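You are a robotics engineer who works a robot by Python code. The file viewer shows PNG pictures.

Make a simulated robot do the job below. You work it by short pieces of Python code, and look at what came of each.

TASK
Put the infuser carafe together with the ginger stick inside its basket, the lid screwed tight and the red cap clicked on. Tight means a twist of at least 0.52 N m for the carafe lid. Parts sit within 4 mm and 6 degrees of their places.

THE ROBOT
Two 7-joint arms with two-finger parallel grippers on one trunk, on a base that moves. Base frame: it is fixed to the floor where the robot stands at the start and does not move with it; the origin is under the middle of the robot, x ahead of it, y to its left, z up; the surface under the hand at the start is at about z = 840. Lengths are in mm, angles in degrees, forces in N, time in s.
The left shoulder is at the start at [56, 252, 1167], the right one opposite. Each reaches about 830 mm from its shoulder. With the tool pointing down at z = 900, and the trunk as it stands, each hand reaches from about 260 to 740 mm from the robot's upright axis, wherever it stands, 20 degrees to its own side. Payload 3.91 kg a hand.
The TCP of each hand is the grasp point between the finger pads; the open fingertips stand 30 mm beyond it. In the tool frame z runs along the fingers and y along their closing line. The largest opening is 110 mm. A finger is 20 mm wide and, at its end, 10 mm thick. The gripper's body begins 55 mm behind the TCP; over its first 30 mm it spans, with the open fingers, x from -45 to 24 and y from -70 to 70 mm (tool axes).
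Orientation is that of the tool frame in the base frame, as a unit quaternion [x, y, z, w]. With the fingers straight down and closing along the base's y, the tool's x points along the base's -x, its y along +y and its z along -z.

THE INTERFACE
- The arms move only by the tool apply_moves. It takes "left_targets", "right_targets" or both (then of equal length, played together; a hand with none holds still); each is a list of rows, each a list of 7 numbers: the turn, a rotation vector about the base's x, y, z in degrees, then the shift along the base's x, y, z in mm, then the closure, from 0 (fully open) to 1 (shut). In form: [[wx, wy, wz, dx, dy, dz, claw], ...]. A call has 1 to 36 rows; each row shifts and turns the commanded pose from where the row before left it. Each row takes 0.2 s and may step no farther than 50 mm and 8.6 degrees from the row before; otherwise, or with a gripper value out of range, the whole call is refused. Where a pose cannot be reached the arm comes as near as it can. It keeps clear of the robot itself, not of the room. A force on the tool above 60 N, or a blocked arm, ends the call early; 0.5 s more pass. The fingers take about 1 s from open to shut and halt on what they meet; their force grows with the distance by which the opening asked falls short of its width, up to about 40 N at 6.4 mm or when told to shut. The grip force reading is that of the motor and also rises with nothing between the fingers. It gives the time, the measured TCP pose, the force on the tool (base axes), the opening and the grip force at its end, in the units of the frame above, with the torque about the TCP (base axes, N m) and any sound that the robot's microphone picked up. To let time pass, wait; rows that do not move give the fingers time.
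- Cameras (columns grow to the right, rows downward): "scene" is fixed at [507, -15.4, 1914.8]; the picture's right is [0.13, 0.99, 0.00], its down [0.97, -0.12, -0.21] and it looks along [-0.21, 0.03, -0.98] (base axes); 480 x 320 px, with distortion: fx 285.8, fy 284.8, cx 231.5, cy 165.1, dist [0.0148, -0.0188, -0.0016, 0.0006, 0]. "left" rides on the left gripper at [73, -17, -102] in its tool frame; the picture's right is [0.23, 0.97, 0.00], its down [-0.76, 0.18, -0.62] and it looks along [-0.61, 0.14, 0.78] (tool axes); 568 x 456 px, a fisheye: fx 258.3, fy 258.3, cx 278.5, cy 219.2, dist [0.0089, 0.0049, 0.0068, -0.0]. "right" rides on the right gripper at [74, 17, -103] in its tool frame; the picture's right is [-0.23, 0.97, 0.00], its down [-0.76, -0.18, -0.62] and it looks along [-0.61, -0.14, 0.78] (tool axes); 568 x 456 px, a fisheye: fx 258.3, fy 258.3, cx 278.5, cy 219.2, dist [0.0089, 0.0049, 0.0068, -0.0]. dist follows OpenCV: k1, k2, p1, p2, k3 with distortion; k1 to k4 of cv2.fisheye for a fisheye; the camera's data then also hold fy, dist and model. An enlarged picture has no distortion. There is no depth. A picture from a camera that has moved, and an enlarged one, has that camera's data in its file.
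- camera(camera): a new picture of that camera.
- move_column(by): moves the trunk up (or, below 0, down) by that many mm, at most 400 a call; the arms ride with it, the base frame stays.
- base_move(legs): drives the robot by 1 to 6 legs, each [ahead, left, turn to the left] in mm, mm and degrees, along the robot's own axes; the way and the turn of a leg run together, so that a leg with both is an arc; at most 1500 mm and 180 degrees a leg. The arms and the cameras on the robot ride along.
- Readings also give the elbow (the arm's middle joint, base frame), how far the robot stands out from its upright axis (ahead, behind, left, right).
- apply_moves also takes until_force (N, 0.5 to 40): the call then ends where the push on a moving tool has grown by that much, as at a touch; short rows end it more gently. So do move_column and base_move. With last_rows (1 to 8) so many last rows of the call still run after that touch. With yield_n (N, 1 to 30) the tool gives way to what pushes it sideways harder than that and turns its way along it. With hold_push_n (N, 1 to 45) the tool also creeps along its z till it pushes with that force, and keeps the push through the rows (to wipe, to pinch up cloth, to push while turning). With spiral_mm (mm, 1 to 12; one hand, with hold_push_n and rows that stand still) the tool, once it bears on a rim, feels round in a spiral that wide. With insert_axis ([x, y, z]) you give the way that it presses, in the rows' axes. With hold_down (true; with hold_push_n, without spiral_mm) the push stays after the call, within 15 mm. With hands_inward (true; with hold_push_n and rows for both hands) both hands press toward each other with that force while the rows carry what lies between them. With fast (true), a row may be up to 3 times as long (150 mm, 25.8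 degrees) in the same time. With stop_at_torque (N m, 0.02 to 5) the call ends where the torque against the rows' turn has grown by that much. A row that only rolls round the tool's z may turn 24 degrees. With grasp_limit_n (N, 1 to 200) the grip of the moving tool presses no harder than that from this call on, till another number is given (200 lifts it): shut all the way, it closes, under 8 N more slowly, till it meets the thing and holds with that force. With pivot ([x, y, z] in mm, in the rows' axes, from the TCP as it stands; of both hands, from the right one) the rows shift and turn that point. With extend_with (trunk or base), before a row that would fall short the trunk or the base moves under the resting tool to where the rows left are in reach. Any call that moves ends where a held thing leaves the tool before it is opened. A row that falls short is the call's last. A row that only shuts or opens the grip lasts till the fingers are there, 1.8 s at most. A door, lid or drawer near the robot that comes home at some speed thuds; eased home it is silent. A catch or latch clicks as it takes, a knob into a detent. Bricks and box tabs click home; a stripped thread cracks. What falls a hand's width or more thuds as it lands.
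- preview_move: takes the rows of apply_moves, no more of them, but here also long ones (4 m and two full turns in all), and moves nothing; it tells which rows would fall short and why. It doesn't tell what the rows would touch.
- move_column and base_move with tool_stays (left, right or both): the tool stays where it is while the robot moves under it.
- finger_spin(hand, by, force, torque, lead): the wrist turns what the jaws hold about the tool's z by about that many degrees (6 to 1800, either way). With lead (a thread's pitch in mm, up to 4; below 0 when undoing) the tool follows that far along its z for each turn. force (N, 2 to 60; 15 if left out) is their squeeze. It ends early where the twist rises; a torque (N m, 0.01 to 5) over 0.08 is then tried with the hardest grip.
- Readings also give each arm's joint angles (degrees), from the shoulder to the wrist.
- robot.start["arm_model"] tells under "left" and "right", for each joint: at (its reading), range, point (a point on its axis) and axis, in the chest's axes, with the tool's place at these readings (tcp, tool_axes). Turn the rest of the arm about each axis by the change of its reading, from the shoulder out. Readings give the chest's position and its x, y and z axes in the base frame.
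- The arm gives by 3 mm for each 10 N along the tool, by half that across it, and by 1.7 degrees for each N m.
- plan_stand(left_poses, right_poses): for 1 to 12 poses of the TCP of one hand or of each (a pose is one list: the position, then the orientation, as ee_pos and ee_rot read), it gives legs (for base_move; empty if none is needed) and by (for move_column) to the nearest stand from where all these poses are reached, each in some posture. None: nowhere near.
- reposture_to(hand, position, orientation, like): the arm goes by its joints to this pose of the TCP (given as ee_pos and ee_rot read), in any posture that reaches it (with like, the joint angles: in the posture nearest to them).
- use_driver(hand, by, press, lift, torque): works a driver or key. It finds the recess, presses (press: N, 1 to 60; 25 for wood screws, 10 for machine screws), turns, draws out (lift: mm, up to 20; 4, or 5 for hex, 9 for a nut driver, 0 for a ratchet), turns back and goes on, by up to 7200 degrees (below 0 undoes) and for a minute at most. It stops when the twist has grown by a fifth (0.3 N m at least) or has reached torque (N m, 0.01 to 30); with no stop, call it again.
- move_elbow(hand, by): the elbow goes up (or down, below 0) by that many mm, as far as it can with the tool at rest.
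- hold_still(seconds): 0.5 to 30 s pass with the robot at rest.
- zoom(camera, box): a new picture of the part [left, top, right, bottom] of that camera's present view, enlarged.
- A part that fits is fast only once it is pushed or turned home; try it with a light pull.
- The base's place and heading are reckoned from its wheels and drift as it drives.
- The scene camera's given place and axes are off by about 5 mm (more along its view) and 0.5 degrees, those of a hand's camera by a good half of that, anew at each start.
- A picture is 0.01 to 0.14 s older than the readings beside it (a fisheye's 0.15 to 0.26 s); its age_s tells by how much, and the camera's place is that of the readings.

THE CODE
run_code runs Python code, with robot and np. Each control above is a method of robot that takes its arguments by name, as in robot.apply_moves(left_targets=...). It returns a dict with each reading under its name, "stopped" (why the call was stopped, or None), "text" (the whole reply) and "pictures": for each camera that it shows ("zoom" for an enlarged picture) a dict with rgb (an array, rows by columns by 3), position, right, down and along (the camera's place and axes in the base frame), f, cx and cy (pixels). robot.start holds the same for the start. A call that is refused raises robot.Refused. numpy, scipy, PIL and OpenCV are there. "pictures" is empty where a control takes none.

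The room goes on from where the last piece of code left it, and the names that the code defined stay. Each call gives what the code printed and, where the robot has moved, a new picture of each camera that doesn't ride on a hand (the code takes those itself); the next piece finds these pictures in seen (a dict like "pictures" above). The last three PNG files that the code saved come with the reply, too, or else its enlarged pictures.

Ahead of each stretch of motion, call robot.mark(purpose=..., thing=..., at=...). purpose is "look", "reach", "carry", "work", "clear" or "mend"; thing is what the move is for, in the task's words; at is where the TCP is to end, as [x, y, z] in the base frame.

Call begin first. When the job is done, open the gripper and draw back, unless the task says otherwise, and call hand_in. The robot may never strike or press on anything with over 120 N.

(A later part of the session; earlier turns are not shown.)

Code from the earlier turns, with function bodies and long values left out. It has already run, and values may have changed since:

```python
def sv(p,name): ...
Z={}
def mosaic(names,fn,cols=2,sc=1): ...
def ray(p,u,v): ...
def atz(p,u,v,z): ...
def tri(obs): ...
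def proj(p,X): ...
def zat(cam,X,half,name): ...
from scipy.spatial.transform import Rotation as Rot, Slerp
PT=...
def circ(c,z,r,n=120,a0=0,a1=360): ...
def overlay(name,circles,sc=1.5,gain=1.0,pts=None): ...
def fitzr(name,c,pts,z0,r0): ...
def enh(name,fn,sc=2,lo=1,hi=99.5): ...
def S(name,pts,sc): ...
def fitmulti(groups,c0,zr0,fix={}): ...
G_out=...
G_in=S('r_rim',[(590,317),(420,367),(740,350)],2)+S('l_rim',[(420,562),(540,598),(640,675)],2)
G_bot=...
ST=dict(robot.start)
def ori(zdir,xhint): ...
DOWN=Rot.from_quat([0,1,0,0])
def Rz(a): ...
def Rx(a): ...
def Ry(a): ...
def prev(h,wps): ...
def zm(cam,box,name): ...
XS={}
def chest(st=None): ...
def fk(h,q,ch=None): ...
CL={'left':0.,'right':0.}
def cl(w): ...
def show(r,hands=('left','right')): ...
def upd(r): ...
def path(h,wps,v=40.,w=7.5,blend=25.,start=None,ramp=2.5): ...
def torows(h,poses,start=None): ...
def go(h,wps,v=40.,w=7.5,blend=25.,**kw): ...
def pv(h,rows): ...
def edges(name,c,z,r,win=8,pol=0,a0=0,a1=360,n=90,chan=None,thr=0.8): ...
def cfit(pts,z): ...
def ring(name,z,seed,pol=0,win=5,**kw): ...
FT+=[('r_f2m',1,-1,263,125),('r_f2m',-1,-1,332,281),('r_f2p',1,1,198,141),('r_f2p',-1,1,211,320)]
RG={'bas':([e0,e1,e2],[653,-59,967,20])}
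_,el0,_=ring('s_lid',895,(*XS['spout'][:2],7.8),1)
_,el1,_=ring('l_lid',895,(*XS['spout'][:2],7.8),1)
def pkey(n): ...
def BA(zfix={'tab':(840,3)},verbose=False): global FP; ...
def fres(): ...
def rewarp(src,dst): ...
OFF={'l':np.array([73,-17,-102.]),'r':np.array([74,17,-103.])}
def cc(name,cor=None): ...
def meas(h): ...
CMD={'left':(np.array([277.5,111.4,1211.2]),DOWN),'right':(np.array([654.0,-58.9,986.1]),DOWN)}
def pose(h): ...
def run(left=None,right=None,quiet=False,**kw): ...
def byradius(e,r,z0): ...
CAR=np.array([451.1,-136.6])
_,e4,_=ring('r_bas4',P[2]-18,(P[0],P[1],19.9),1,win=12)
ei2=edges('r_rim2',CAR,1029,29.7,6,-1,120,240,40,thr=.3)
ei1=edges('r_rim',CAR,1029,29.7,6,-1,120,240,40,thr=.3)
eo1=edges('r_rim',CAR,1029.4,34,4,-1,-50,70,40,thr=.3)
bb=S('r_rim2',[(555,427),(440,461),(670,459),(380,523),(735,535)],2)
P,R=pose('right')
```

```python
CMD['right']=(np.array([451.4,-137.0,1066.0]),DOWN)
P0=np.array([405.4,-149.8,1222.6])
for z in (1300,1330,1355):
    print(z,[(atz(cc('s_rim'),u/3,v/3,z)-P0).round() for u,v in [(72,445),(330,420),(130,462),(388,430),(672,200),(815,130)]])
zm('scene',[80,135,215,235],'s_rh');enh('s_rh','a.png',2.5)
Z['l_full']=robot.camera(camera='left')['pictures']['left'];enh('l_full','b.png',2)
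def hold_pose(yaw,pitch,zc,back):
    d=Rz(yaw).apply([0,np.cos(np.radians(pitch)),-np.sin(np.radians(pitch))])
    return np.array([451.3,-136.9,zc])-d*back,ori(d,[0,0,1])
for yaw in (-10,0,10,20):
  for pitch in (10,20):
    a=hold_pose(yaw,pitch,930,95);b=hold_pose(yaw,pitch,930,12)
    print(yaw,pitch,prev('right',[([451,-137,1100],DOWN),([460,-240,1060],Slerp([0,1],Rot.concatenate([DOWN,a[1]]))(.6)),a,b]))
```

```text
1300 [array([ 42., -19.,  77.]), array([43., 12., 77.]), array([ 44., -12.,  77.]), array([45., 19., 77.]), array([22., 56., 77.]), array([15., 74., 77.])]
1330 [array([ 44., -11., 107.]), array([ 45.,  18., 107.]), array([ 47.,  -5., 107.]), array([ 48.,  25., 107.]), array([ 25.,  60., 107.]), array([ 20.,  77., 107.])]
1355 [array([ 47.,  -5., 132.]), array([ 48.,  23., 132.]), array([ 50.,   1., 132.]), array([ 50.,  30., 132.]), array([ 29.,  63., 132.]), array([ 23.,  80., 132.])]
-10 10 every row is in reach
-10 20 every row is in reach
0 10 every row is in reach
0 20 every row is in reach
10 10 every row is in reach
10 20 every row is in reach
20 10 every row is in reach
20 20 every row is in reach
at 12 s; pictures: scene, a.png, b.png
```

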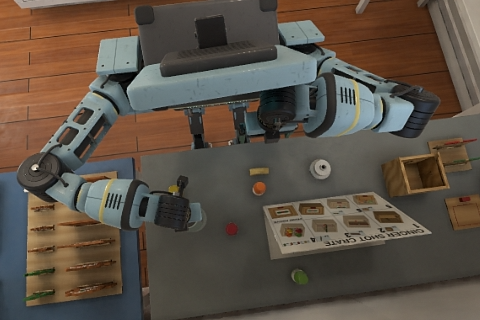

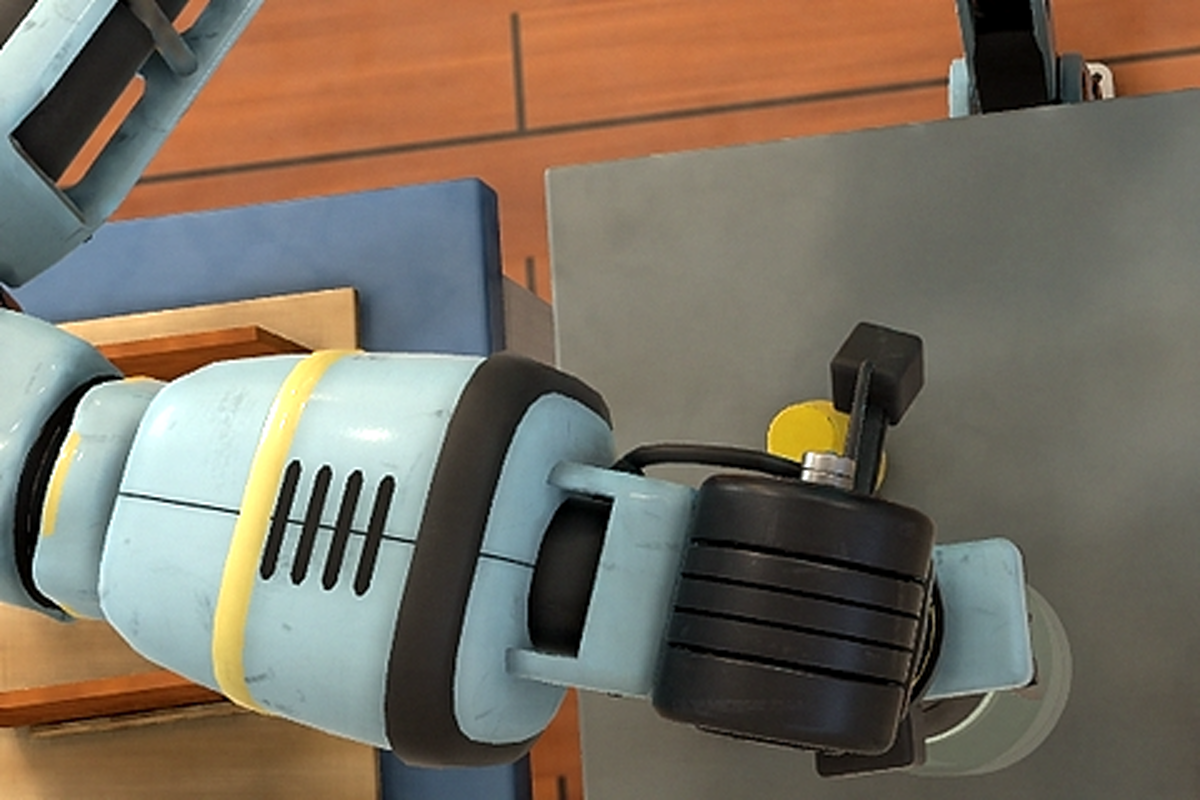

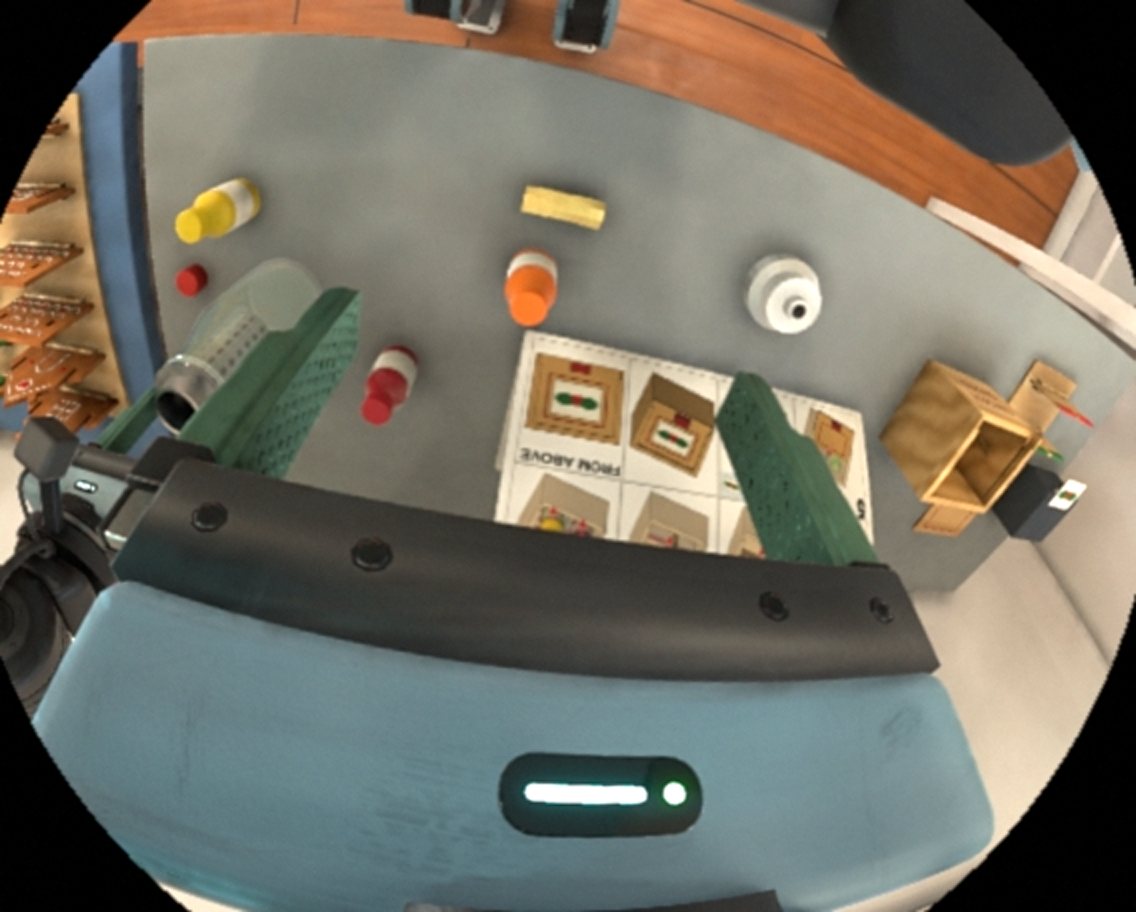

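```python
def toolpts(w):
    pts=[]
    for s in (-1,1):
        for x in (-10,0,10):
            for z in np.arange(-55,31,8.5):
                pts+=[(x,s*w/2,z),(x,s*(w/2+(10 if z>5 else 17)),z)]
    for y in np.linspace(-70,70,15):
        for z in (-55,-70,-85,-100,-115):
            for x in(-24,0,24): pts.append((x,y,z))
    for y in (-22,0,22):
        for z in (-55,-85,-115): pts.append((-48,y,z))
    for a in np.radians(np.arange(0,360,30)):
        for z in (-130,-160,-190,-225): pts.append((45*np.cos(a),45*np.sin(a),z))
    return np.array(pts,float)
OBS={'yel':[(347.6,-189,23,905),(347.6,-189,16,934)],'red':[(505.8,-3.3,23,905),(505.8,-3.3,16,934)],'ora':[(374.8,115.2,23,905),(374.8,115.2,16,934)],
     'car':[(451.3,-136.9,46,968),(451.3,-136.9,41,985),(451.3,-136.9,35,1033),(451.3,-136.9,24,1049)],'cap':[(440,-254.5,16,860)],'lid':[(328,360,39,893)]}
def clear(h,poses):
    best={}
    for i,(P,R,c) in enumerate(poses):
        T=toolpts(110*(1-c));cam=OFF[h[0]]+np.array([(a,b,d) for a in(-10,25) for b in(-16,16) for d in(-28,8)])
        X=P+R.apply(np.r_[T,cam])
        ds={}
        for k,cy in OBS.items():
            ds[k]=min(np.min(np.hypot(np.maximum(np.hypot(X[:,0]-x,X[:,1]-y)-r,0),np.maximum(X[:,2]-z,0))) for x,y,r,z in cy)
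        ds['table']=X[:,2].min()-841
        ds['gb']=np.min(np.hypot(np.maximum(X[:,1]+415,0),np.maximum(X[:,2]-975,0)))
        ds['card']=np.min(np.hypot(np.maximum(120-X[:,1],0),np.maximum(np.maximum((438-X[:,0])*.866+(X[:,2]-843)*.5,X[:,2]-1105),0)))
        for k,d in ds.items():
            if k not in best or d<best[k][0]: best[k]=(round(float(d),1),i)
    return {k:v for k,v in best.items() if v[0]<60}
WAIT=hold_pose(5,20,985,75)
sl=Slerp([0,1],Rot.concatenate([DOWN,WAIT[1]]))
CL['right']=cl(66)
ps=path('right',[([451.4,-139,1105],DOWN,cl(85)),([457,-205,1090],sl(.45),0.),(WAIT[0],WAIT[1],0.)],v=35,w=8,blend=30)
print(len(ps),clear('right',ps[2:]))
rows=[[0,0,0,0,0,0,cl(66)]]+torows('right',ps);print(pv('right',rows))
robot.mark(purpose='clear',thing='basket',at=[float(a) for a in WAIT[0]])
r=run(right=rows)
Z['r_full']=robot.camera(camera='right')['pictures']['right'];enh('r_full','b.png',1.5)
zat('scene',[451,-137,1048],27,'s_in');zat('left',[451,-137,1048],42,'l_in');zat('right',[451,-137,1040],70,'r_in')
mosaic(['s_in','l_in','r_in'],'a.png',3)
_,ea,_=ring('s_in',1048,(451.3,-137,19.9),1);_,eb,_=ring('r_in',1048,(451.3,-137,19.9),1,win=10);_,ec,_=ring('l_in',1048,(451.3,-137,19.9),1,a0=110,a1=330)
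```

```text
17 {'car': (18.0, 10)}
every row is in reach
t 16.3 stopped: None
right pos [458.1, -208.2, 1011.7] rot [0.552, 0.606, 0.385, -0.424] F [-0.6, 0.6, -0.2] T [-0.01, -0.01, -0.01] w 108.6 gf 0.0 
   q [102.7, 66.1, -90.6, 102.6, -24.7, 56.9, -88.5] elb [215.6, -543.9, 1131.2]
   right joints allow a turn about the tool's z of : [290.0, -90.0]
right cmd [ 457.44 -207.11 1010.65] meas-cmd [ 0.66 -1.09  1.05] [-0.13  0.07  0.4 ]
s_in z 1048 [ 450.81 -137.37   19.97] n 90 med 0.0
r_in z 1048 [ 452.33 -138.2    20.  ] n 90 med 0.22
l_in z 1048 [ 450.06 -136.88   19.75] n 90 med 0.01
at 16 s; pictures: scene, b.png, a.png
```

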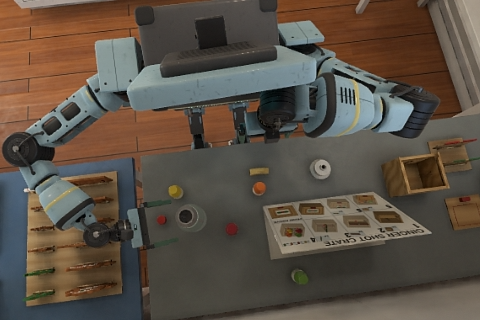

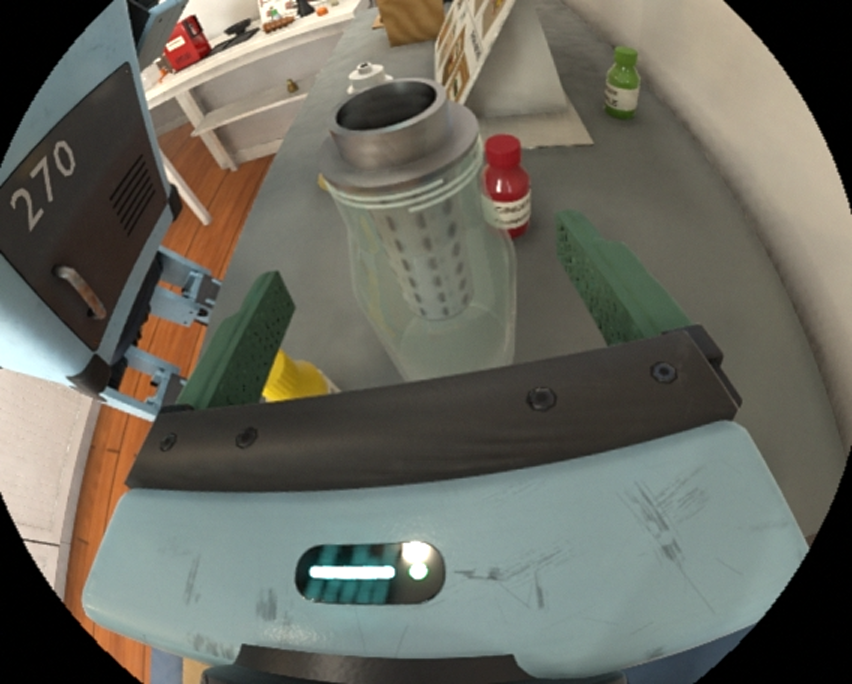

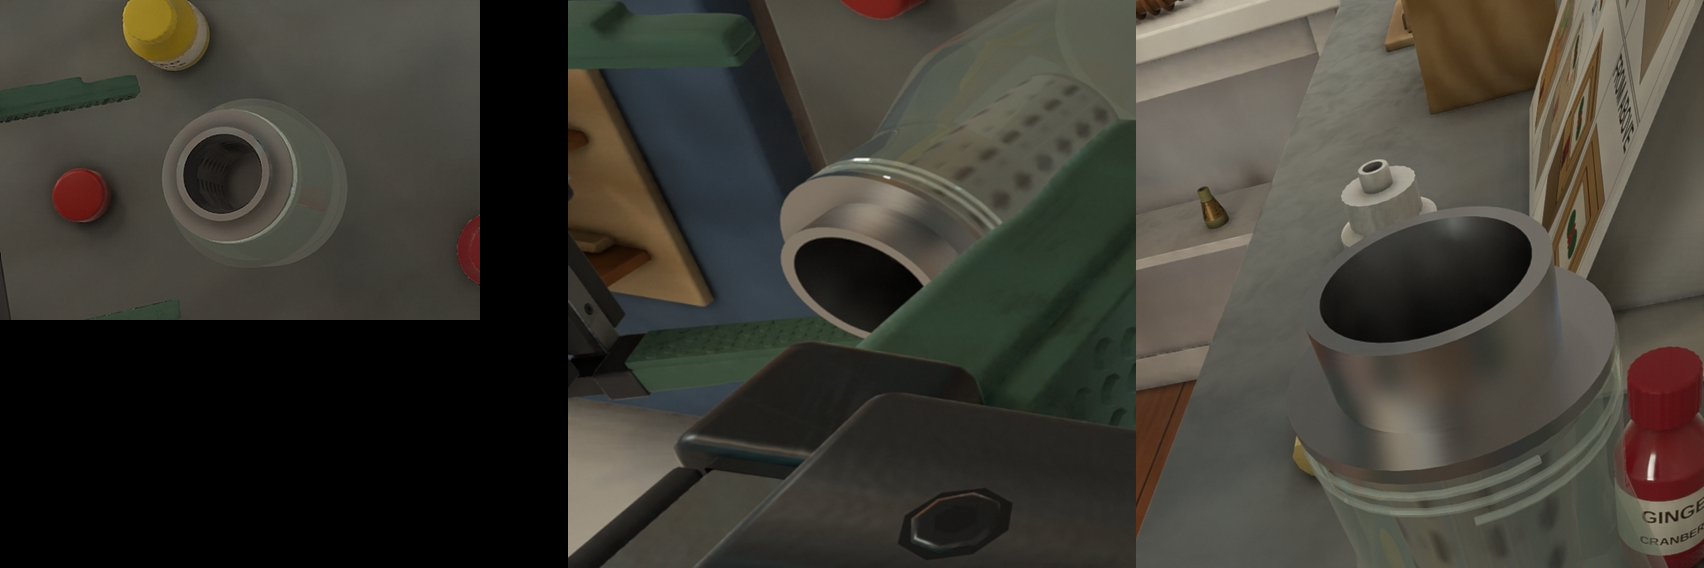

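```python
def fixpic(p,h):
    (Pc,Rc),(Pm,Rm)=pose(h),meas(h)
    R=Slerp([0,1],Rot.concatenate([Rc,Rm]))(.35);P=Pc+.35*(Pm-Pc)
    p['tool']=(P,R);p['w']=ST[h+'_grip_width'];p.pop('pos2',None)
    for a in('right','down','along'): p[a]=(R*Rm.inv()).apply(p[a])
def zm(cam,box,name):
    z=robot.zoom(camera=cam,box=box); p=z['pictures']['zoom']; Z[name]=p
    if cam!='scene': fixpic(p,cam)
    return p
fixpic(Z['r_in'],'right')
RG['in']=([ea,eb,ec],[451,-137,1048,19.9]);PT['spout'].append(('r_in',238,168));PT['red'].append(('r_in',529,371))
BA()
for n,pts in [('l_gin',[(174,174),(159,257),(397,229),(377,313)]),('s_gin',[(264/1.5,175/1.5),(272/1.5,231/1.5),(431/1.5,154/1.5),(438/1.5,212/1.5)])]:
    print(n,[atz(cc(n),u,v,853) for u,v in pts])
print(tri([(cc('s_gin'),264/1.5,175/1.5),(cc('l_gin'),174,174)]),XS['ora'],XS['cardcorner'],XS['cap'])
A=32
RG1=ori([0,np.sin(np.radians(A)),-np.cos(np.radians(A))],[0,1,0])
tip=np.array([306.5,99,848.5]);PG=tip-RG1.apply([0,0,30]);print(PG)
print(clear('left',[(PG+[0,0,dz],RG1,cl(50)) for dz in (0,20,40,60)]))
for yaw in (0,25,50):
    R2=Rz(yaw)*Rx(-90)*RG1;t2=np.array([451,-137,1060.])-R2.apply([0,0,30])
    print(yaw,prev('left',[(PG+[0,0,60],RG1),(PG,RG1),(PG+[0,0,110],RG1),(t2+[0,0,80],R2),(t2,R2)]))
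```

```text
{'s': array([ 2.3 , -2.86, -0.73,  0.3 ,  0.51,  0.14]), 'l': array([ 0.6 , -0.65,  4.43,  0.1 ,  0.37, -0.05]), 'r': array([ 0.75,  1.33,  3.68, -0.48,  0.19, -0.23])} [ 9.86  0.96 29.75] 42.4 finger res 5.1
ring bas [653.98 -58.47 968.48  19.85] [0.79 0.53 1.18 0.08]
ring lid [328.52 358.92 893.23   7.84] [1.01 1.54 1.99 0.07]
ring in [ 451.16 -137.38 1047.13   19.89] [0.52 0.55 0.82 0.07]
l_gin [array([295.02,  92.23, 853.  ]), array([318.78,  92.25, 853.  ]), array([293.94, 161.6 , 853.  ]), array([318.89, 162.66, 853.  ])]
s_gin [array([294.99,  91.75, 853.  ]), array([319.21,  91.63, 853.  ]), array([295.09, 163.2 , 853.  ]), array([320.17, 162.18, 853.  ])]
(array([295. ,  92. , 852.8]), [0.2, 0.2]) [375.23 114.78 933.59] [438.86 122.05 844.31] [ 440.56 -253.25  858.32]
[306.5   83.1  873.94]
{'ora': (10.8, 0), 'table': (2.2, 0)}
0 every row is in reach
25 every row is in reach
50 every row is in reach
at 16 s; pictures: scene
```

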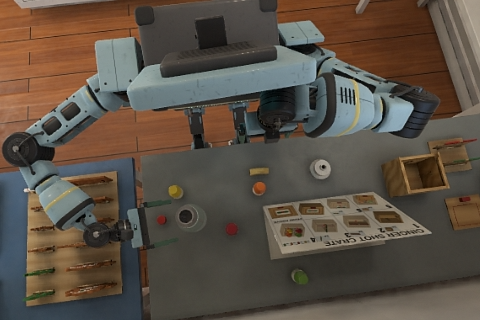

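```python
A=35
RG1=ori([0,np.sin(np.radians(A)),-np.cos(np.radians(A))],[0,1,0])
tip=np.array([307,98,849.5]);PG=tip-RG1.apply([0,0,30])
sl=Slerp([0,1],Rot.concatenate([DOWN,RG1]))
ps=path('left',[(PG+[-3,-15,110],sl(.93),cl(55)),(PG+[0,-12,42],RG1,cl(48))],v=40,w=8,blend=40)
print(len(ps),clear('left',ps));rows=torows('left',ps);t=pv('left',rows);print(t)
if t.startswith('every'):
    robot.mark(purpose='reach',thing='ginger stick',at=[float(a) for a in PG])
    r=run(left=rows)
    zat('left',[307,125,853],85,'l_gin2');enh('l_gin2','a.png',2)
    zat('left',XS['ora'],50,'l_ora2');Z['l_full']=robot.camera(camera='left')['pictures']['left'];mosaic(['l_ora2','l_full'],'b.png')
```

```text
16 {'ora': (16.8, 15), 'table': (44.8, 15)}
every row is in reach
t 19.8 stopped: None
left pos [307.0, 68.4, 916.8] rot [0.673, 0.676, 0.211, -0.211] F [-0.4, -0.3, -0.4] T [0.0, -0.02, 0.0] w 47.9 gf 0.1 
   q [123.0, 0.3, -114.5, 114.8, 101.3, -96.5, 20.7] elb [388.4, 228.6, 1209.0]
   left joints allow a turn about the tool's z of : [190.0, -150.0]
left cmd [307.    68.79 916.07] meas-cmd [ 0.   -0.39  0.73] [-0.26 -0.07  0.23]
at 20 s; pictures: scene, a.png, b.png
```

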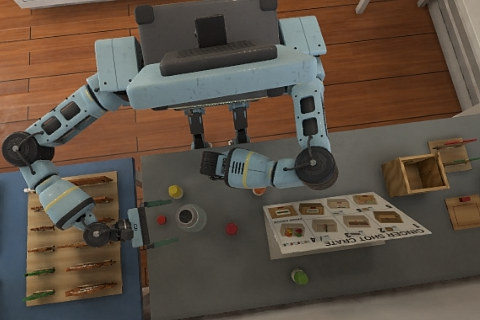

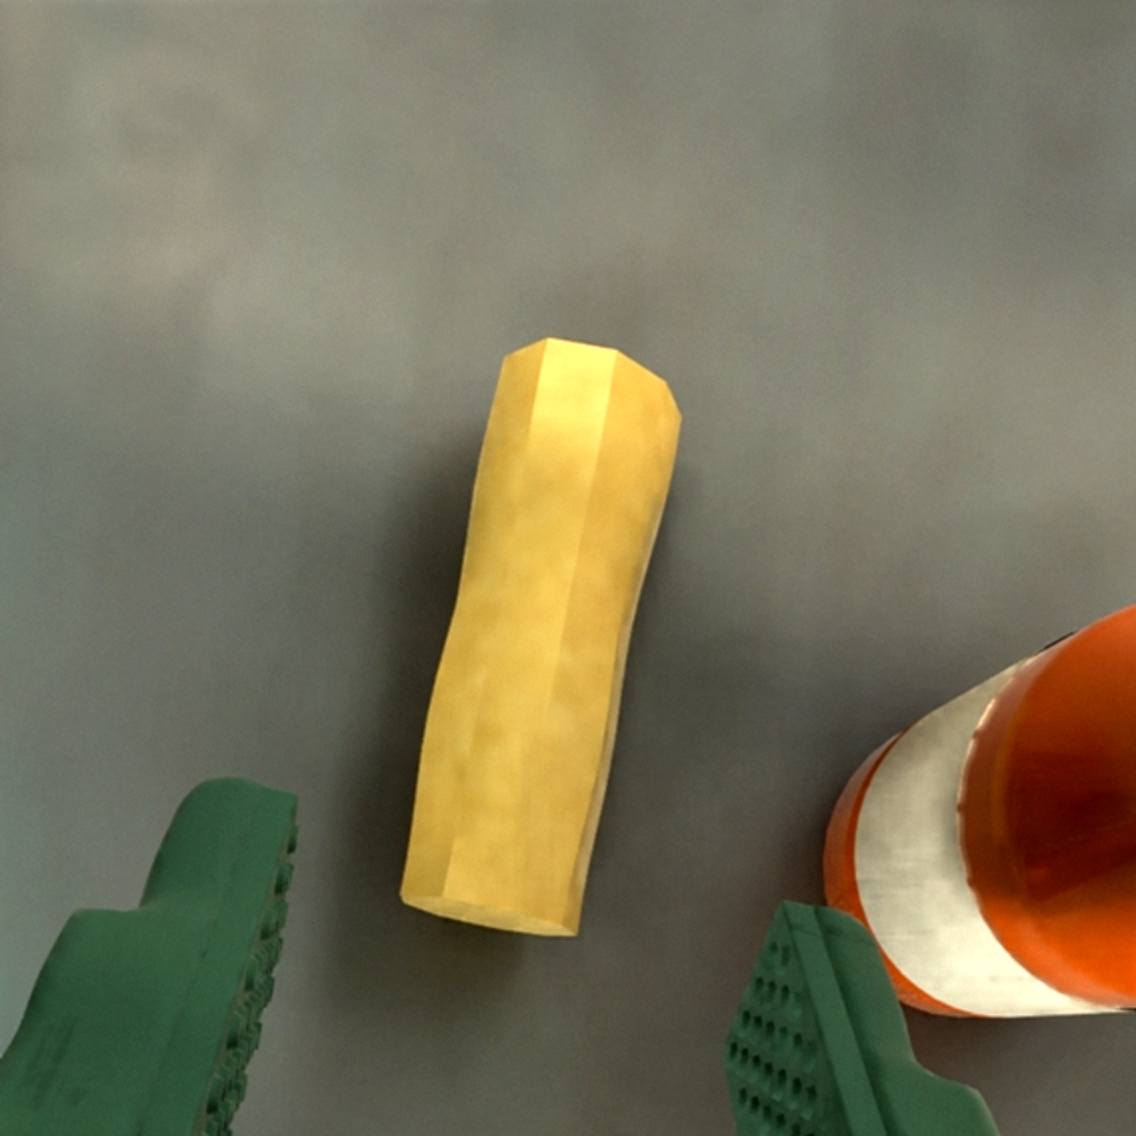

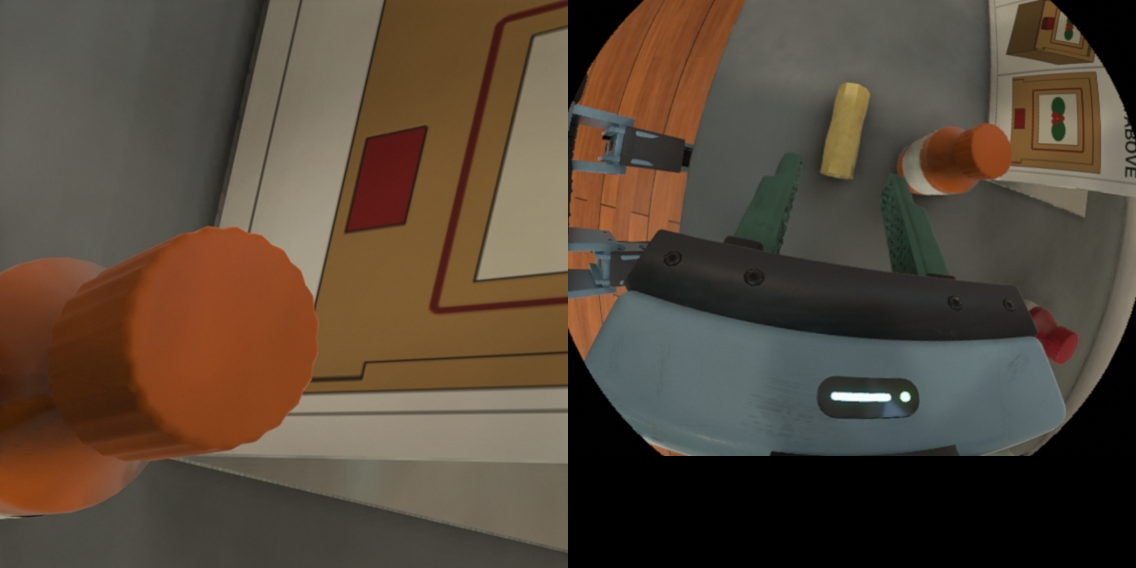

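```python
PT['ora'].append(('l_ora2',222,338));PT['gin1']=[('l_gin2',200,447.7),('s_gin',176,116.7),('l_gin',174,174)]
FT+=[('l_gin2',1,-1,148.3,397.3),('l_gin2',1,1,390.5,450.5)]
BA()
print(XS['gin1'],XS['ora'],XS['cardcorner'])
print([atz(cc('l_gin2'),u/2,v/2,XS['gin1'][2]) for u,v in [(400,896),(578,935),(503,358),(682,415)]])
print('orange foot',fitzr('l_gin2',XS['ora'][:2],[(823/2,875/2),(840/2,800/2),(880/2,748/2),(905/2,1003/2)],841,22))
```

```text
{'s': array([ 2.84, -2.6 , -1.36,  0.34,  0.47,  0.15]), 'l': array([ 0.73, -0.68,  4.  ,  0.11,  0.37, -0.12]), 'r': array([ 0.78,  1.29,  3.43, -0.47,  0.18, -0.27])} [ 9.91  1.14 30.02] 47.1 finger res 5.1
ring bas [653.85 -58.61 968.26  19.87] [0.73 0.54 1.13 0.08]
ring lid [327.9  359.35 891.99   7.86] [0.77 1.32 1.8  0.07]
ring in [ 450.95 -137.55 1047.08   19.9 ] [0.46 0.53 0.83 0.07]
[294.16  92.14 852.5 ] [374.85 114.6  932.39] [438.54 121.94 843.41]
[array([293.85,  91.77, 852.5 ]), array([317.88,  91.51, 852.5 ]), array([294.35, 161.63, 852.5 ]), array([318.54, 160.51, 852.5 ])]
orange foot (array([837.77,  21.54]), np.float64(0.38))
at 20 s; pictures: none, as the robot has not moved
```

```python
tip=np.array([306.1,99.3,848.0]);PG=tip-RG1.apply([0,0,30])
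ps=path('left',[(PG,RG1,cl(40))],v=15);print(clear('left',ps))
robot.mark(purpose='reach',thing='ginger stick',at=[float(a) for a in PG])
r=run(left=torows('left',ps)+[[0,0,0,0,0,0,cl(40)],[0,0,0,0,0,0,1.]],grasp_limit_n=18)
zat('left',[306,120,853],95,'l_gin3');enh('l_gin3','a.png',1.5)
```

```text
{'ora': (15.8, 5), 'table': (1.3, 5)}
t 22.5 stopped: None
left pos [305.1, 81.7, 871.6] rot [0.673, 0.676, 0.212, -0.213] F [0.4, -0.4, -0.3] T [0.0, 0.01, -0.01] w 23.1 gf 15.2 
   q [118.5, 0.5, -119.3, 114.0, 95.6, -93.8, 21.4] elb [389.0, 229.9, 1179.4]
   left_mean force : [0.06, -0.23, 0.01]
   right_mean force : [0.04, -0.02, 0.16]
   left joints allow a turn about the tool's z of : [190.0, -150.0]
left cmd [306.1   82.09 872.57] meas-cmd [-1.   -0.39 -0.97] [-0.03  0.    0.26]
at 23 s; pictures: scene, a.png
```

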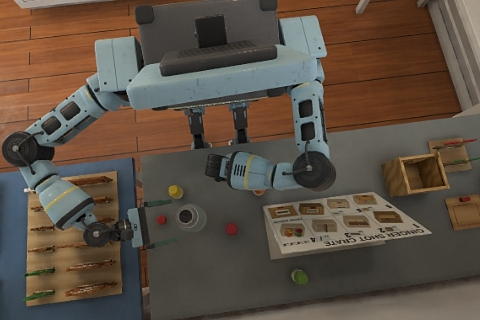

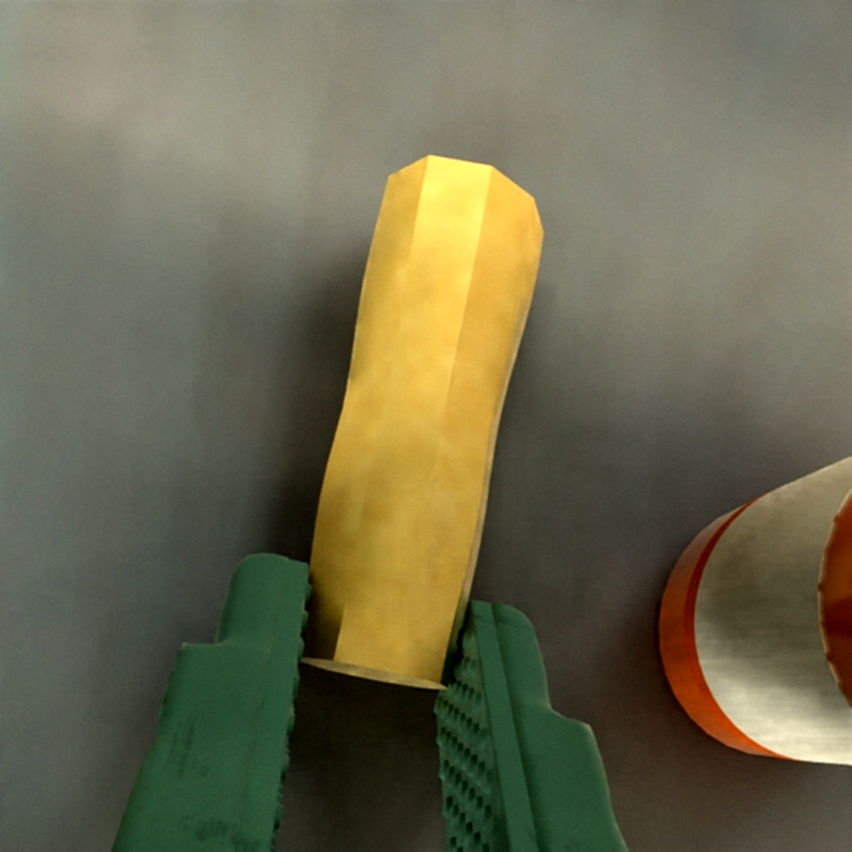

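```python
P,R=pose('left')
GE=R.inv().apply(np.array([306.3,161.3,851.7])-P);GS=R.inv().apply(np.array([306.1,91.7,851.7])-P)
R2=Rz(25)*Rx(-90)*RG1
IN=np.array([451.0,-137.4]);P2=np.r_[IN,1062]-R2.apply(GE)
sl=Slerp([0,1],Rot.concatenate([RG1,R2]))
ps=path('left',[(P+[0,-10,95],sl(.08),None),(P2+[-45,65,15],sl(.8),None),(P2,R2,None)],v=35,w=7.5,blend=45)
print(len(ps),clear('left',ps[1:]))
for p,r_,_ in ps: e=p+r_.apply(GE);print(e,np.linalg.norm(e[:2]-IN).round())
rows=torows('left',ps);t=pv('left',rows);print(t)
if t.startswith('every'):
    robot.mark(purpose='carry',thing='ginger stick',at=[float(a) for a in P2+[0,0,-65]])
    r=run(left=rows)
    P,R=pose('left');zat('left',P+R.apply((GE+GS)/2)+[0,0,-15],110,'l_gin4');zat('right',[451,-137,1060],75,'r_gin4');zat('scene',[451,-137,1080],27,'s_gin4')
    pts=[P+R.apply(GE),P+R.apply(GS),np.r_[IN,1047.3]]
    mosaic([overlay(n,[(IN,1047.3,19.9),(pts[0],pts[0][2],12),(pts[1],pts[1][2],12)],1.3,1.4,pts) for n in ['l_gin4','r_gin4','s_gin4']],'a.png')
```

```text
17 {'ora': (34.5, 0), 'table': (27.8, 0)}
[306.19 160.41 857.73] 331.0
[305.86 157.69 875.83] 329.0
[305.63 152.66 905.44] 324.0
[308.09 143.84 929.63] 315.0
[313.84 130.15 947.52] 301.0
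[322.64 111.73 960.32] 280.0
[332.18  91.79 973.06] 258.0
[342.11  70.96 986.6 ] 235.0
[ 352.41   49.35 1001.06] 211.0
[ 363.08   27.1  1016.55] 187.0
[ 374.1     4.33 1033.13] 161.0
[ 385.53  -18.89 1050.65] 135.0
[ 399.1   -45.12 1063.13] 106.0
[ 415.61  -75.45 1067.8 ] 71.0
[ 434.9  -109.53 1065.06] 32.0
[ 446.96 -130.45 1062.69] 8.0
[ 451.  -137.4 1062. ] 0.0
every row is in reach
t 26.3 stopped: None
left pos [441.8, -118.8, 1141.8] rot [0.476, 0.748, -0.249, 0.39] F [-0.1, -1.1, -0.4] T [-0.02, -0.01, -0.01] w 23.1 gf 14.7 
   q [121.9, 18.4, -83.3, 113.3, 67.3, -49.7, 42.2] elb [377.8, 327.7, 1216.2]
   left joints allow a turn about the tool's z of : [340.0, -170.0]
left cmd [ 442.   -118.57 1141.21] meas-cmd [-0.2  -0.23  0.59] [-0.14  0.01  0.02]
at 26 s; pictures: scene, a.png
```

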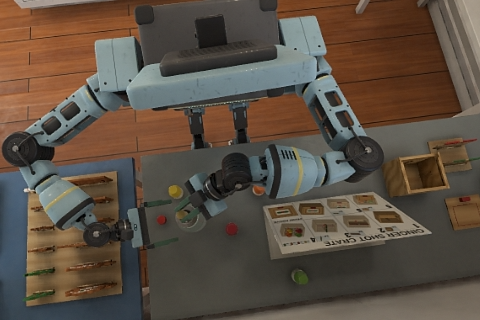

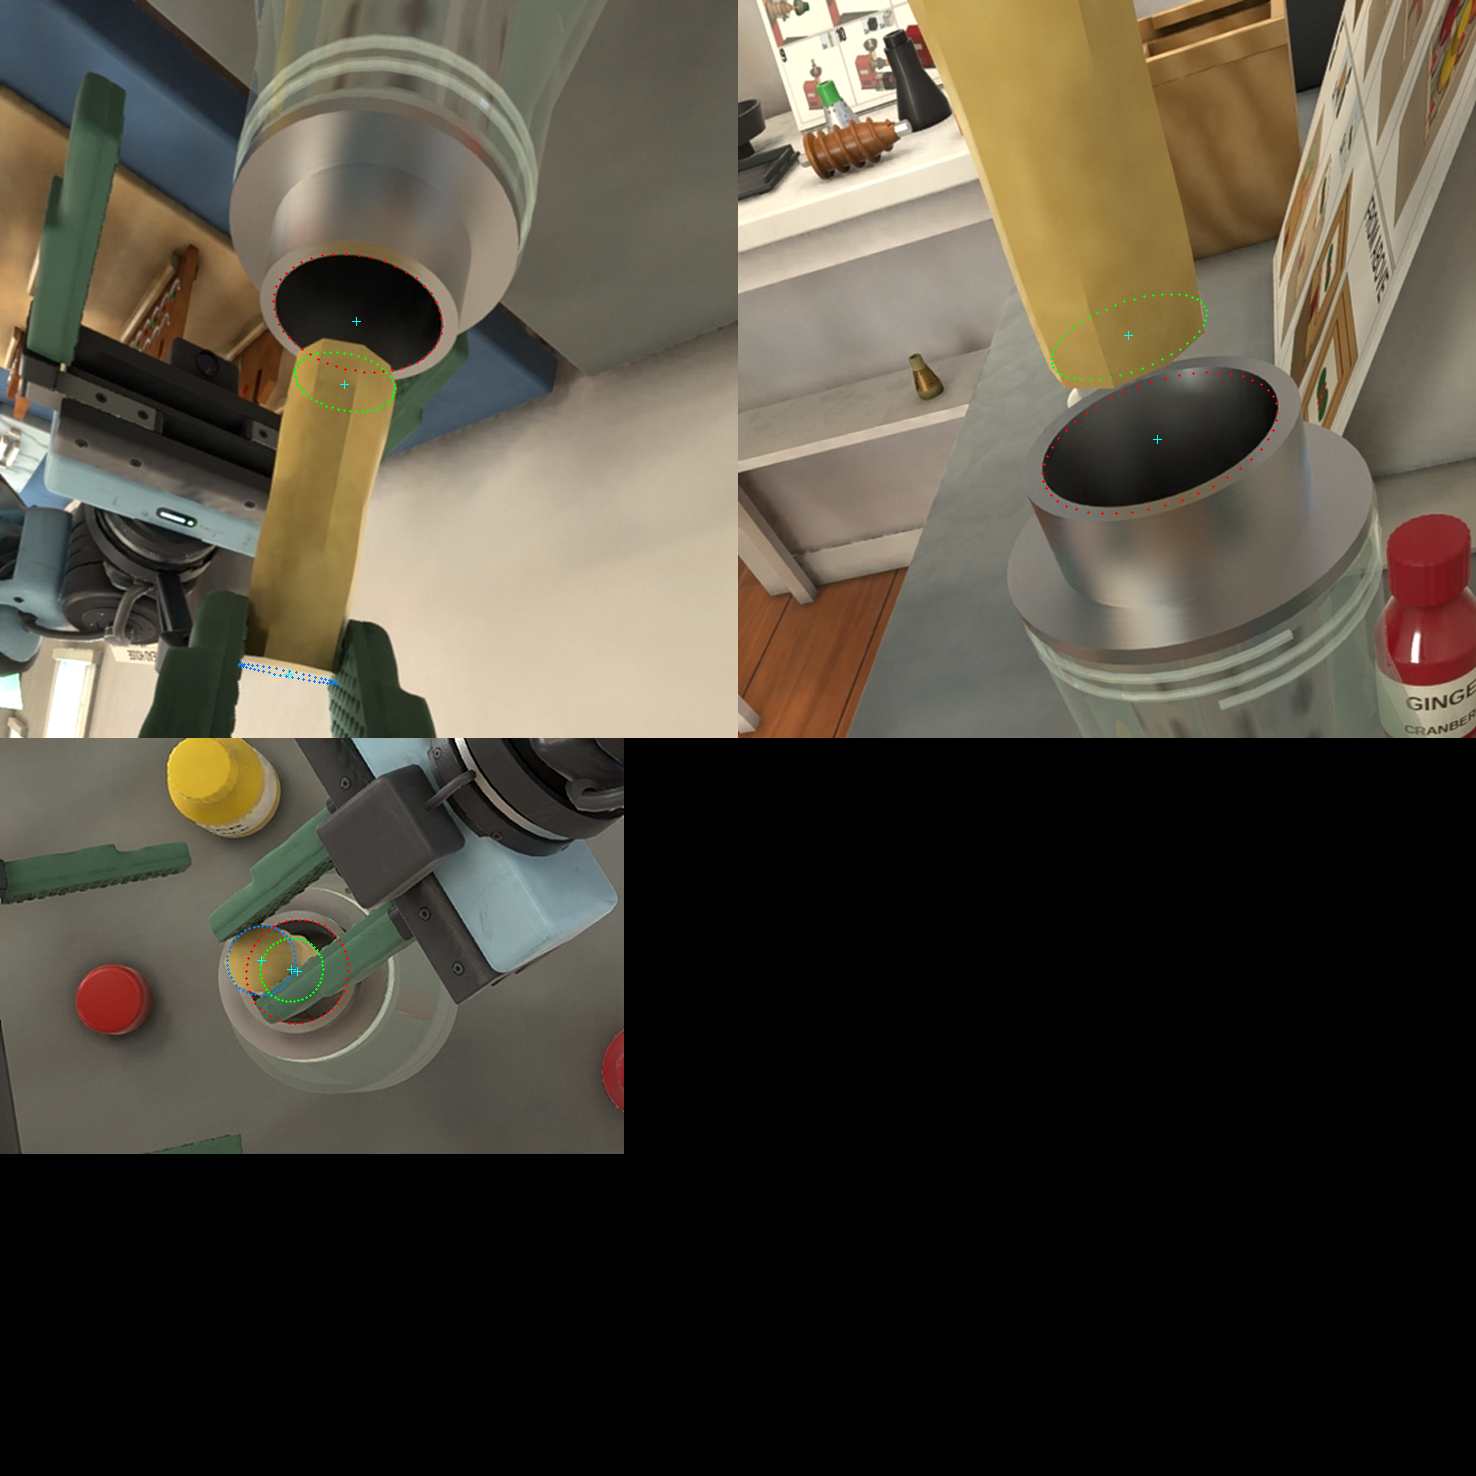

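```python
P,R=pose('left')
ps=path('left',[([P[0]+.3,P[1]-.5,1075.2],None,None)],v=18)
r=run(left=torows('left',ps)+[[0,0,0,0,0,0,1.]])
if not r['stopped']:
    robot.mark(purpose='clear',thing='ginger stick',at=[float(a) for a in pose('left')[0]])
    r=run(left=[[0,0,0,0,0,0,cl(40)]]*2)
zat('left',[451,-137,1020],110,'l_gin5');zat('right',[451,-137,1040],75,'r_gin5');zat('scene',[451,-137,1050],27,'s_gin5')
mosaic([overlay(n,[],1.2,1.5) for n in ['l_gin5','r_gin5','s_gin5']],'a.png',3)
```

```text
t 28.0 stopped: None
left pos [442.7, -120.1, 1075.8] rot [0.476, 0.748, -0.248, 0.389] F [-0.1, 0.7, -0.3] T [0.01, -0.02, -0.05] w 23.1 gf 14.8 
   q [114.8, 18.6, -87.9, 115.0, 56.3, -47.1, 45.4] elb [382.4, 329.7, 1172.3]
   left joints allow a turn about the tool's z of : [290.0, -170.0]
left cmd [ 442.3  -119.07 1075.2 ] meas-cmd [ 0.4  -1.03  0.6 ] [0.   0.04 0.04]
t 28.8 stopped: None
left pos [442.7, -120.1, 1075.8] rot [0.476, 0.749, -0.248, 0.389] F [-0.3, 0.3, 0.1] T [0.0, 0.01, -0.02] w 40.0 gf 0.1 
   q [114.8, 18.6, -87.9, 115.0, 56.3, -47.1, 45.4] elb [382.4, 329.7, 1172.3]
   left_mean force : [-0.03, 0.0, -0.39]
   right_mean force : [0.0, -0.14, -0.03]
   left joints allow a turn about the tool's z of : [290.0, -170.0]
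left cmd [ 442.3  -119.07 1075.2 ] meas-cmd [ 0.4  -1.03  0.6 ] [0.03 0.09 0.09]
at 29 s; pictures: scene
```

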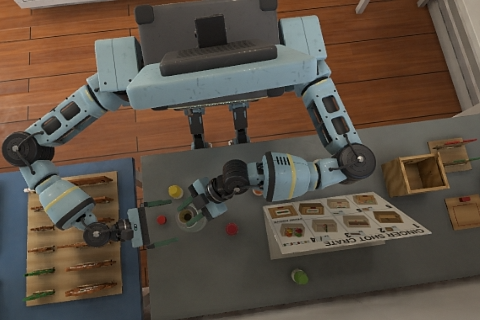

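```python
P,R=pose('left');LID=XS['lid'][:2];RL=Rz(0)*DOWN
sl=Slerp([0,1],Rot.concatenate([R,RL]))
ps=path('left',[(P+[-25,45,32],sl(.08),cl(50)),([335,270,1040],sl(.8),cl(80)),([LID[0],LID[1],955],RL,cl(84))],v=42,w=8,blend=45)
print(len(ps),clear('left',ps));rows=torows('left',ps);t=pv('left',rows);print(t)
if t.startswith('every'):
    robot.mark(purpose='reach',thing='lid',at=[float(LID[0]),float(LID[1]),890])
    r=run(left=rows)
    zat('left',[LID[0],LID[1],870],75,'l_lid2');enh('l_lid2','a.png',2)
    zat('scene',[451,-137,1050],27,'s_in2');zat('right',[451,-137,980],75,'r_in2')
    mosaic([overlay('s_in2',[],2,1.8),overlay('r_in2',[],1.2,1.5)],'b.png')
```

```text
16 {'car': (4.7, 0), 'lid': (32.1, 15)}
every row is in reach
t 32.4 stopped: None
left pos [328.0, 359.0, 954.2] rot [0.0, 1.0, 0.001, 0.0] F [-0.3, 0.0, -0.3] T [0.0, 0.0, -0.04] w 83.6 gf 0.1 
   q [111.6, 84.9, -92.5, 136.5, 86.5, -87.0, 51.7] elb [113.6, 582.5, 1162.0]
   left joints allow a turn about the tool's z of : [220.0, -120.0]
left cmd [327.9  359.35 955.  ] meas-cmd [ 0.1  -0.35 -0.8 ] [0.11 0.   0.  ]
at 32 s; pictures: scene, a.png, b.png
```

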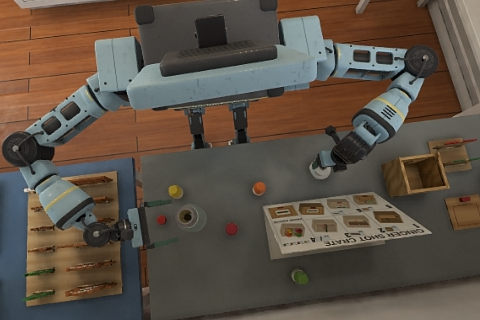

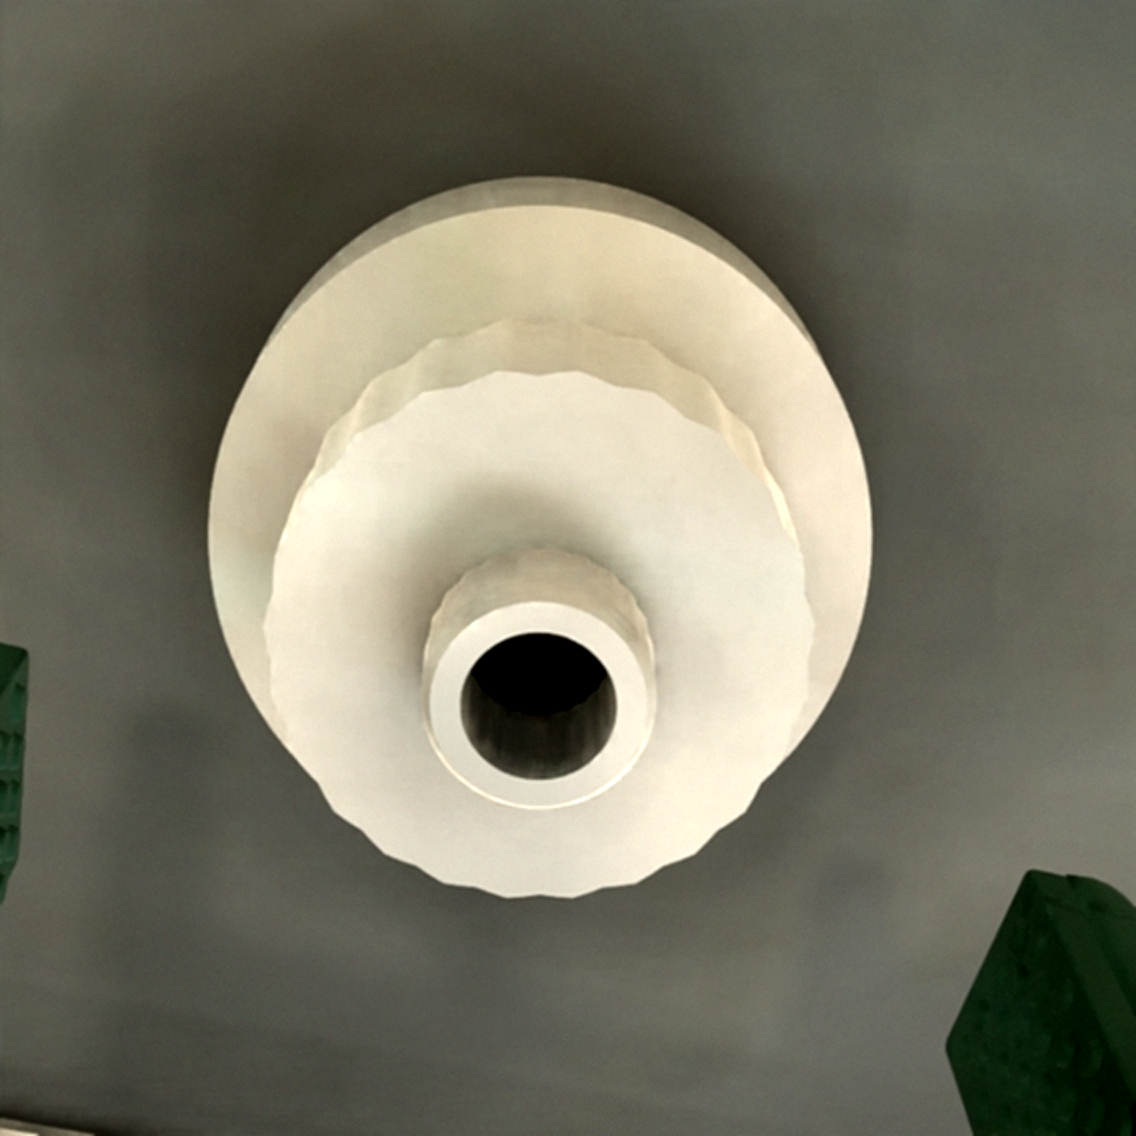

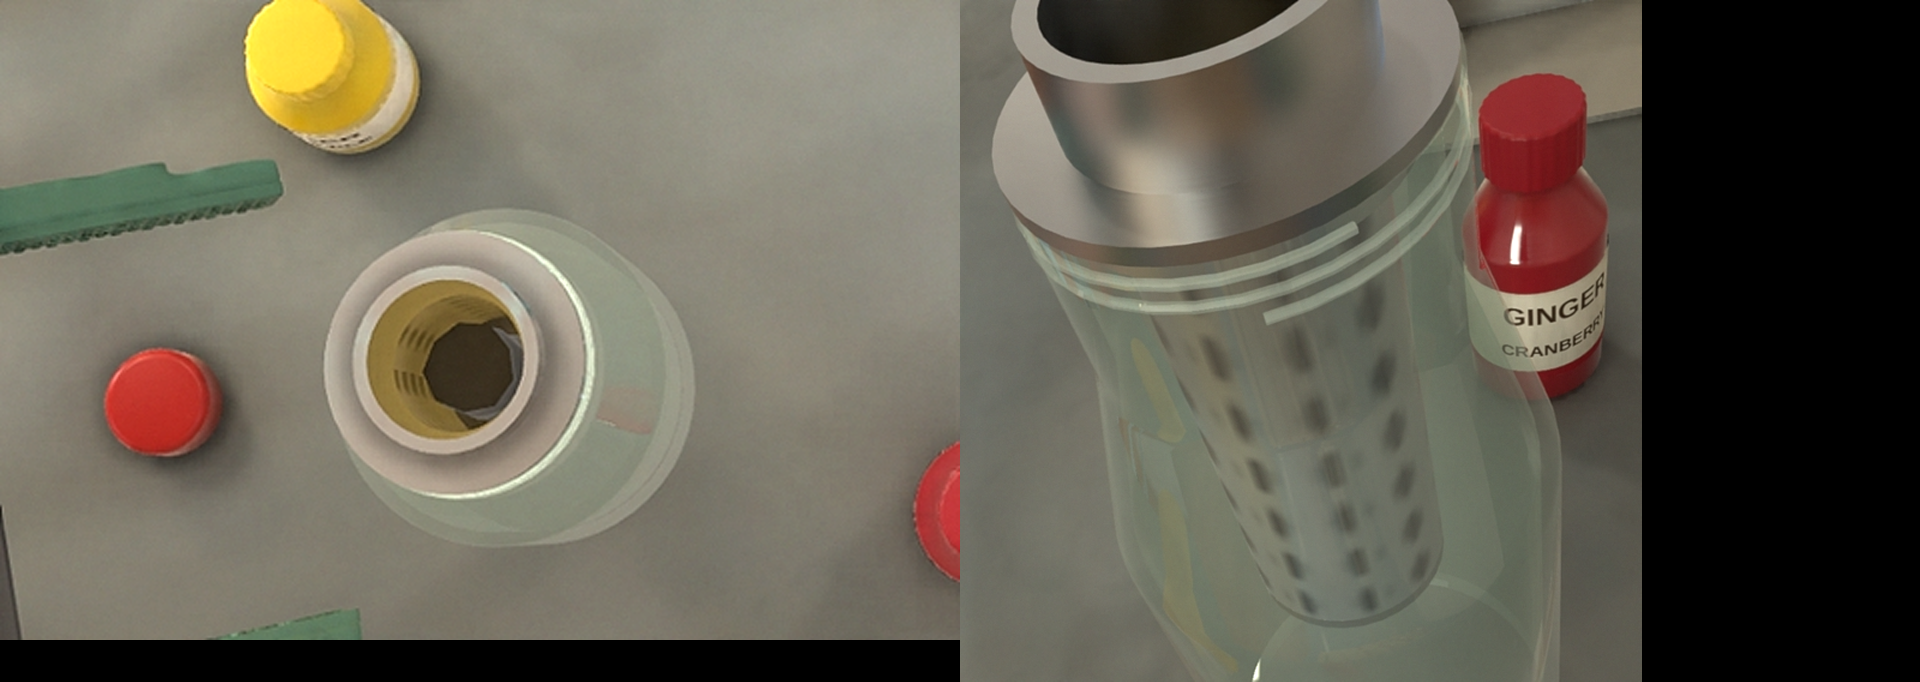

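```python
_,el2,_=ring('l_lid2',892,S('l_lid2',[(460,707),(618,707),(540,632),(540,780)],2),1)
RG['lid']=([el0,el1,el2],XS['lid'])
_,ed,_=ring('l_gin4',1047.3,(451,-137.4,19.9),1,a0=-10,a1=230)
RG['in']=([ea,eb,ec,ed],XS['in'])
_,es2,_=ring('l_lid2',855,S('l_lid2',[(208,530),(872,540),(540,206),(250,690),(830,690)],2),-1,a0=40,a1=110)
BA()
zl=XS['lid'][2];xl=cfit(el2,zl)[0];print(xl)
f=lambda pts:[(u,v) for _,u,v in S('',pts,2)]
print('skirt top',fitzr('l_lid2',xl[:2],f([(208,530),(872,540),(540,206),(250,690),(830,690)]),855,39))
print('skirt bot',fitzr('l_lid2',xl[:2],f([(540,176),(400,211),(680,211),(300,293)]),840,39))
print('grip top',fitzr('l_lid2',xl[:2],f([(265,628),(815,630),(540,372),(540,897)]),880,29))
print('spout',fitzr('l_lid2',xl[:2],f([(429,708),(650,708),(540,601),(540,806)]),892,11))
print(cfit(S('l_lid2',[(208,530),(872,540),(540,206),(250,690),(830,690)],2),855)[0])
_=ring('s_in2',1047.3,(451,-137.4,19.9),1,chan=[0,0,1]);_=ring('s_in',1047.3,(451,-137.4,19.9),1)
```

```text
l_lid2 z 892 [327.41 359.5    7.94] n 90 med 0.01
l_gin4 z 1047.3 [ 451.18 -137.31   19.72] n 90 med 0.02
l_lid2 z 855 [327.25 359.16  39.6 ] n 65 med 0.0
{'s': array([ 2.14, -2.33, -1.93,  0.36,  0.5 ,  0.1 ]), 'l': array([ 0.56, -0.43,  3.81,  0.15,  0.42, -0.12]), 'r': array([ 0.82,  1.45,  3.33, -0.46,  0.18, -0.29])} [ 9.9   1.13 29.78] 48.8 finger res 5.0
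ring bas [654.06 -58.58 968.19  19.89] [0.65 0.47 0.9  0.07]
ring lid [327.6  359.43 892.22   7.91] [0.61 0.57 1.13 0.05]
ring in [ 451.15 -137.78 1047.01   19.88] [0.4  0.39 0.51 0.06]
[327.4  359.48   7.94]
skirt top (array([854.31,  39.17]), np.float64(0.39))
skirt bot (array([834.9 ,  38.81]), np.float64(0.11))
grip top (array([880.17,  29.26]), np.float64(0.33))
spout (array([892.12,  11.17]), np.float64(0.23))
[327.12 359.57  38.99]
s_in2 z 1047.3 [ 451.11 -137.81   19.92] n 88 med 0.02
s_in z 1047.3 [ 451.13 -137.75   19.95] n 90 med 0.0
at 32 s; pictures: none, as the robot has not moved
```

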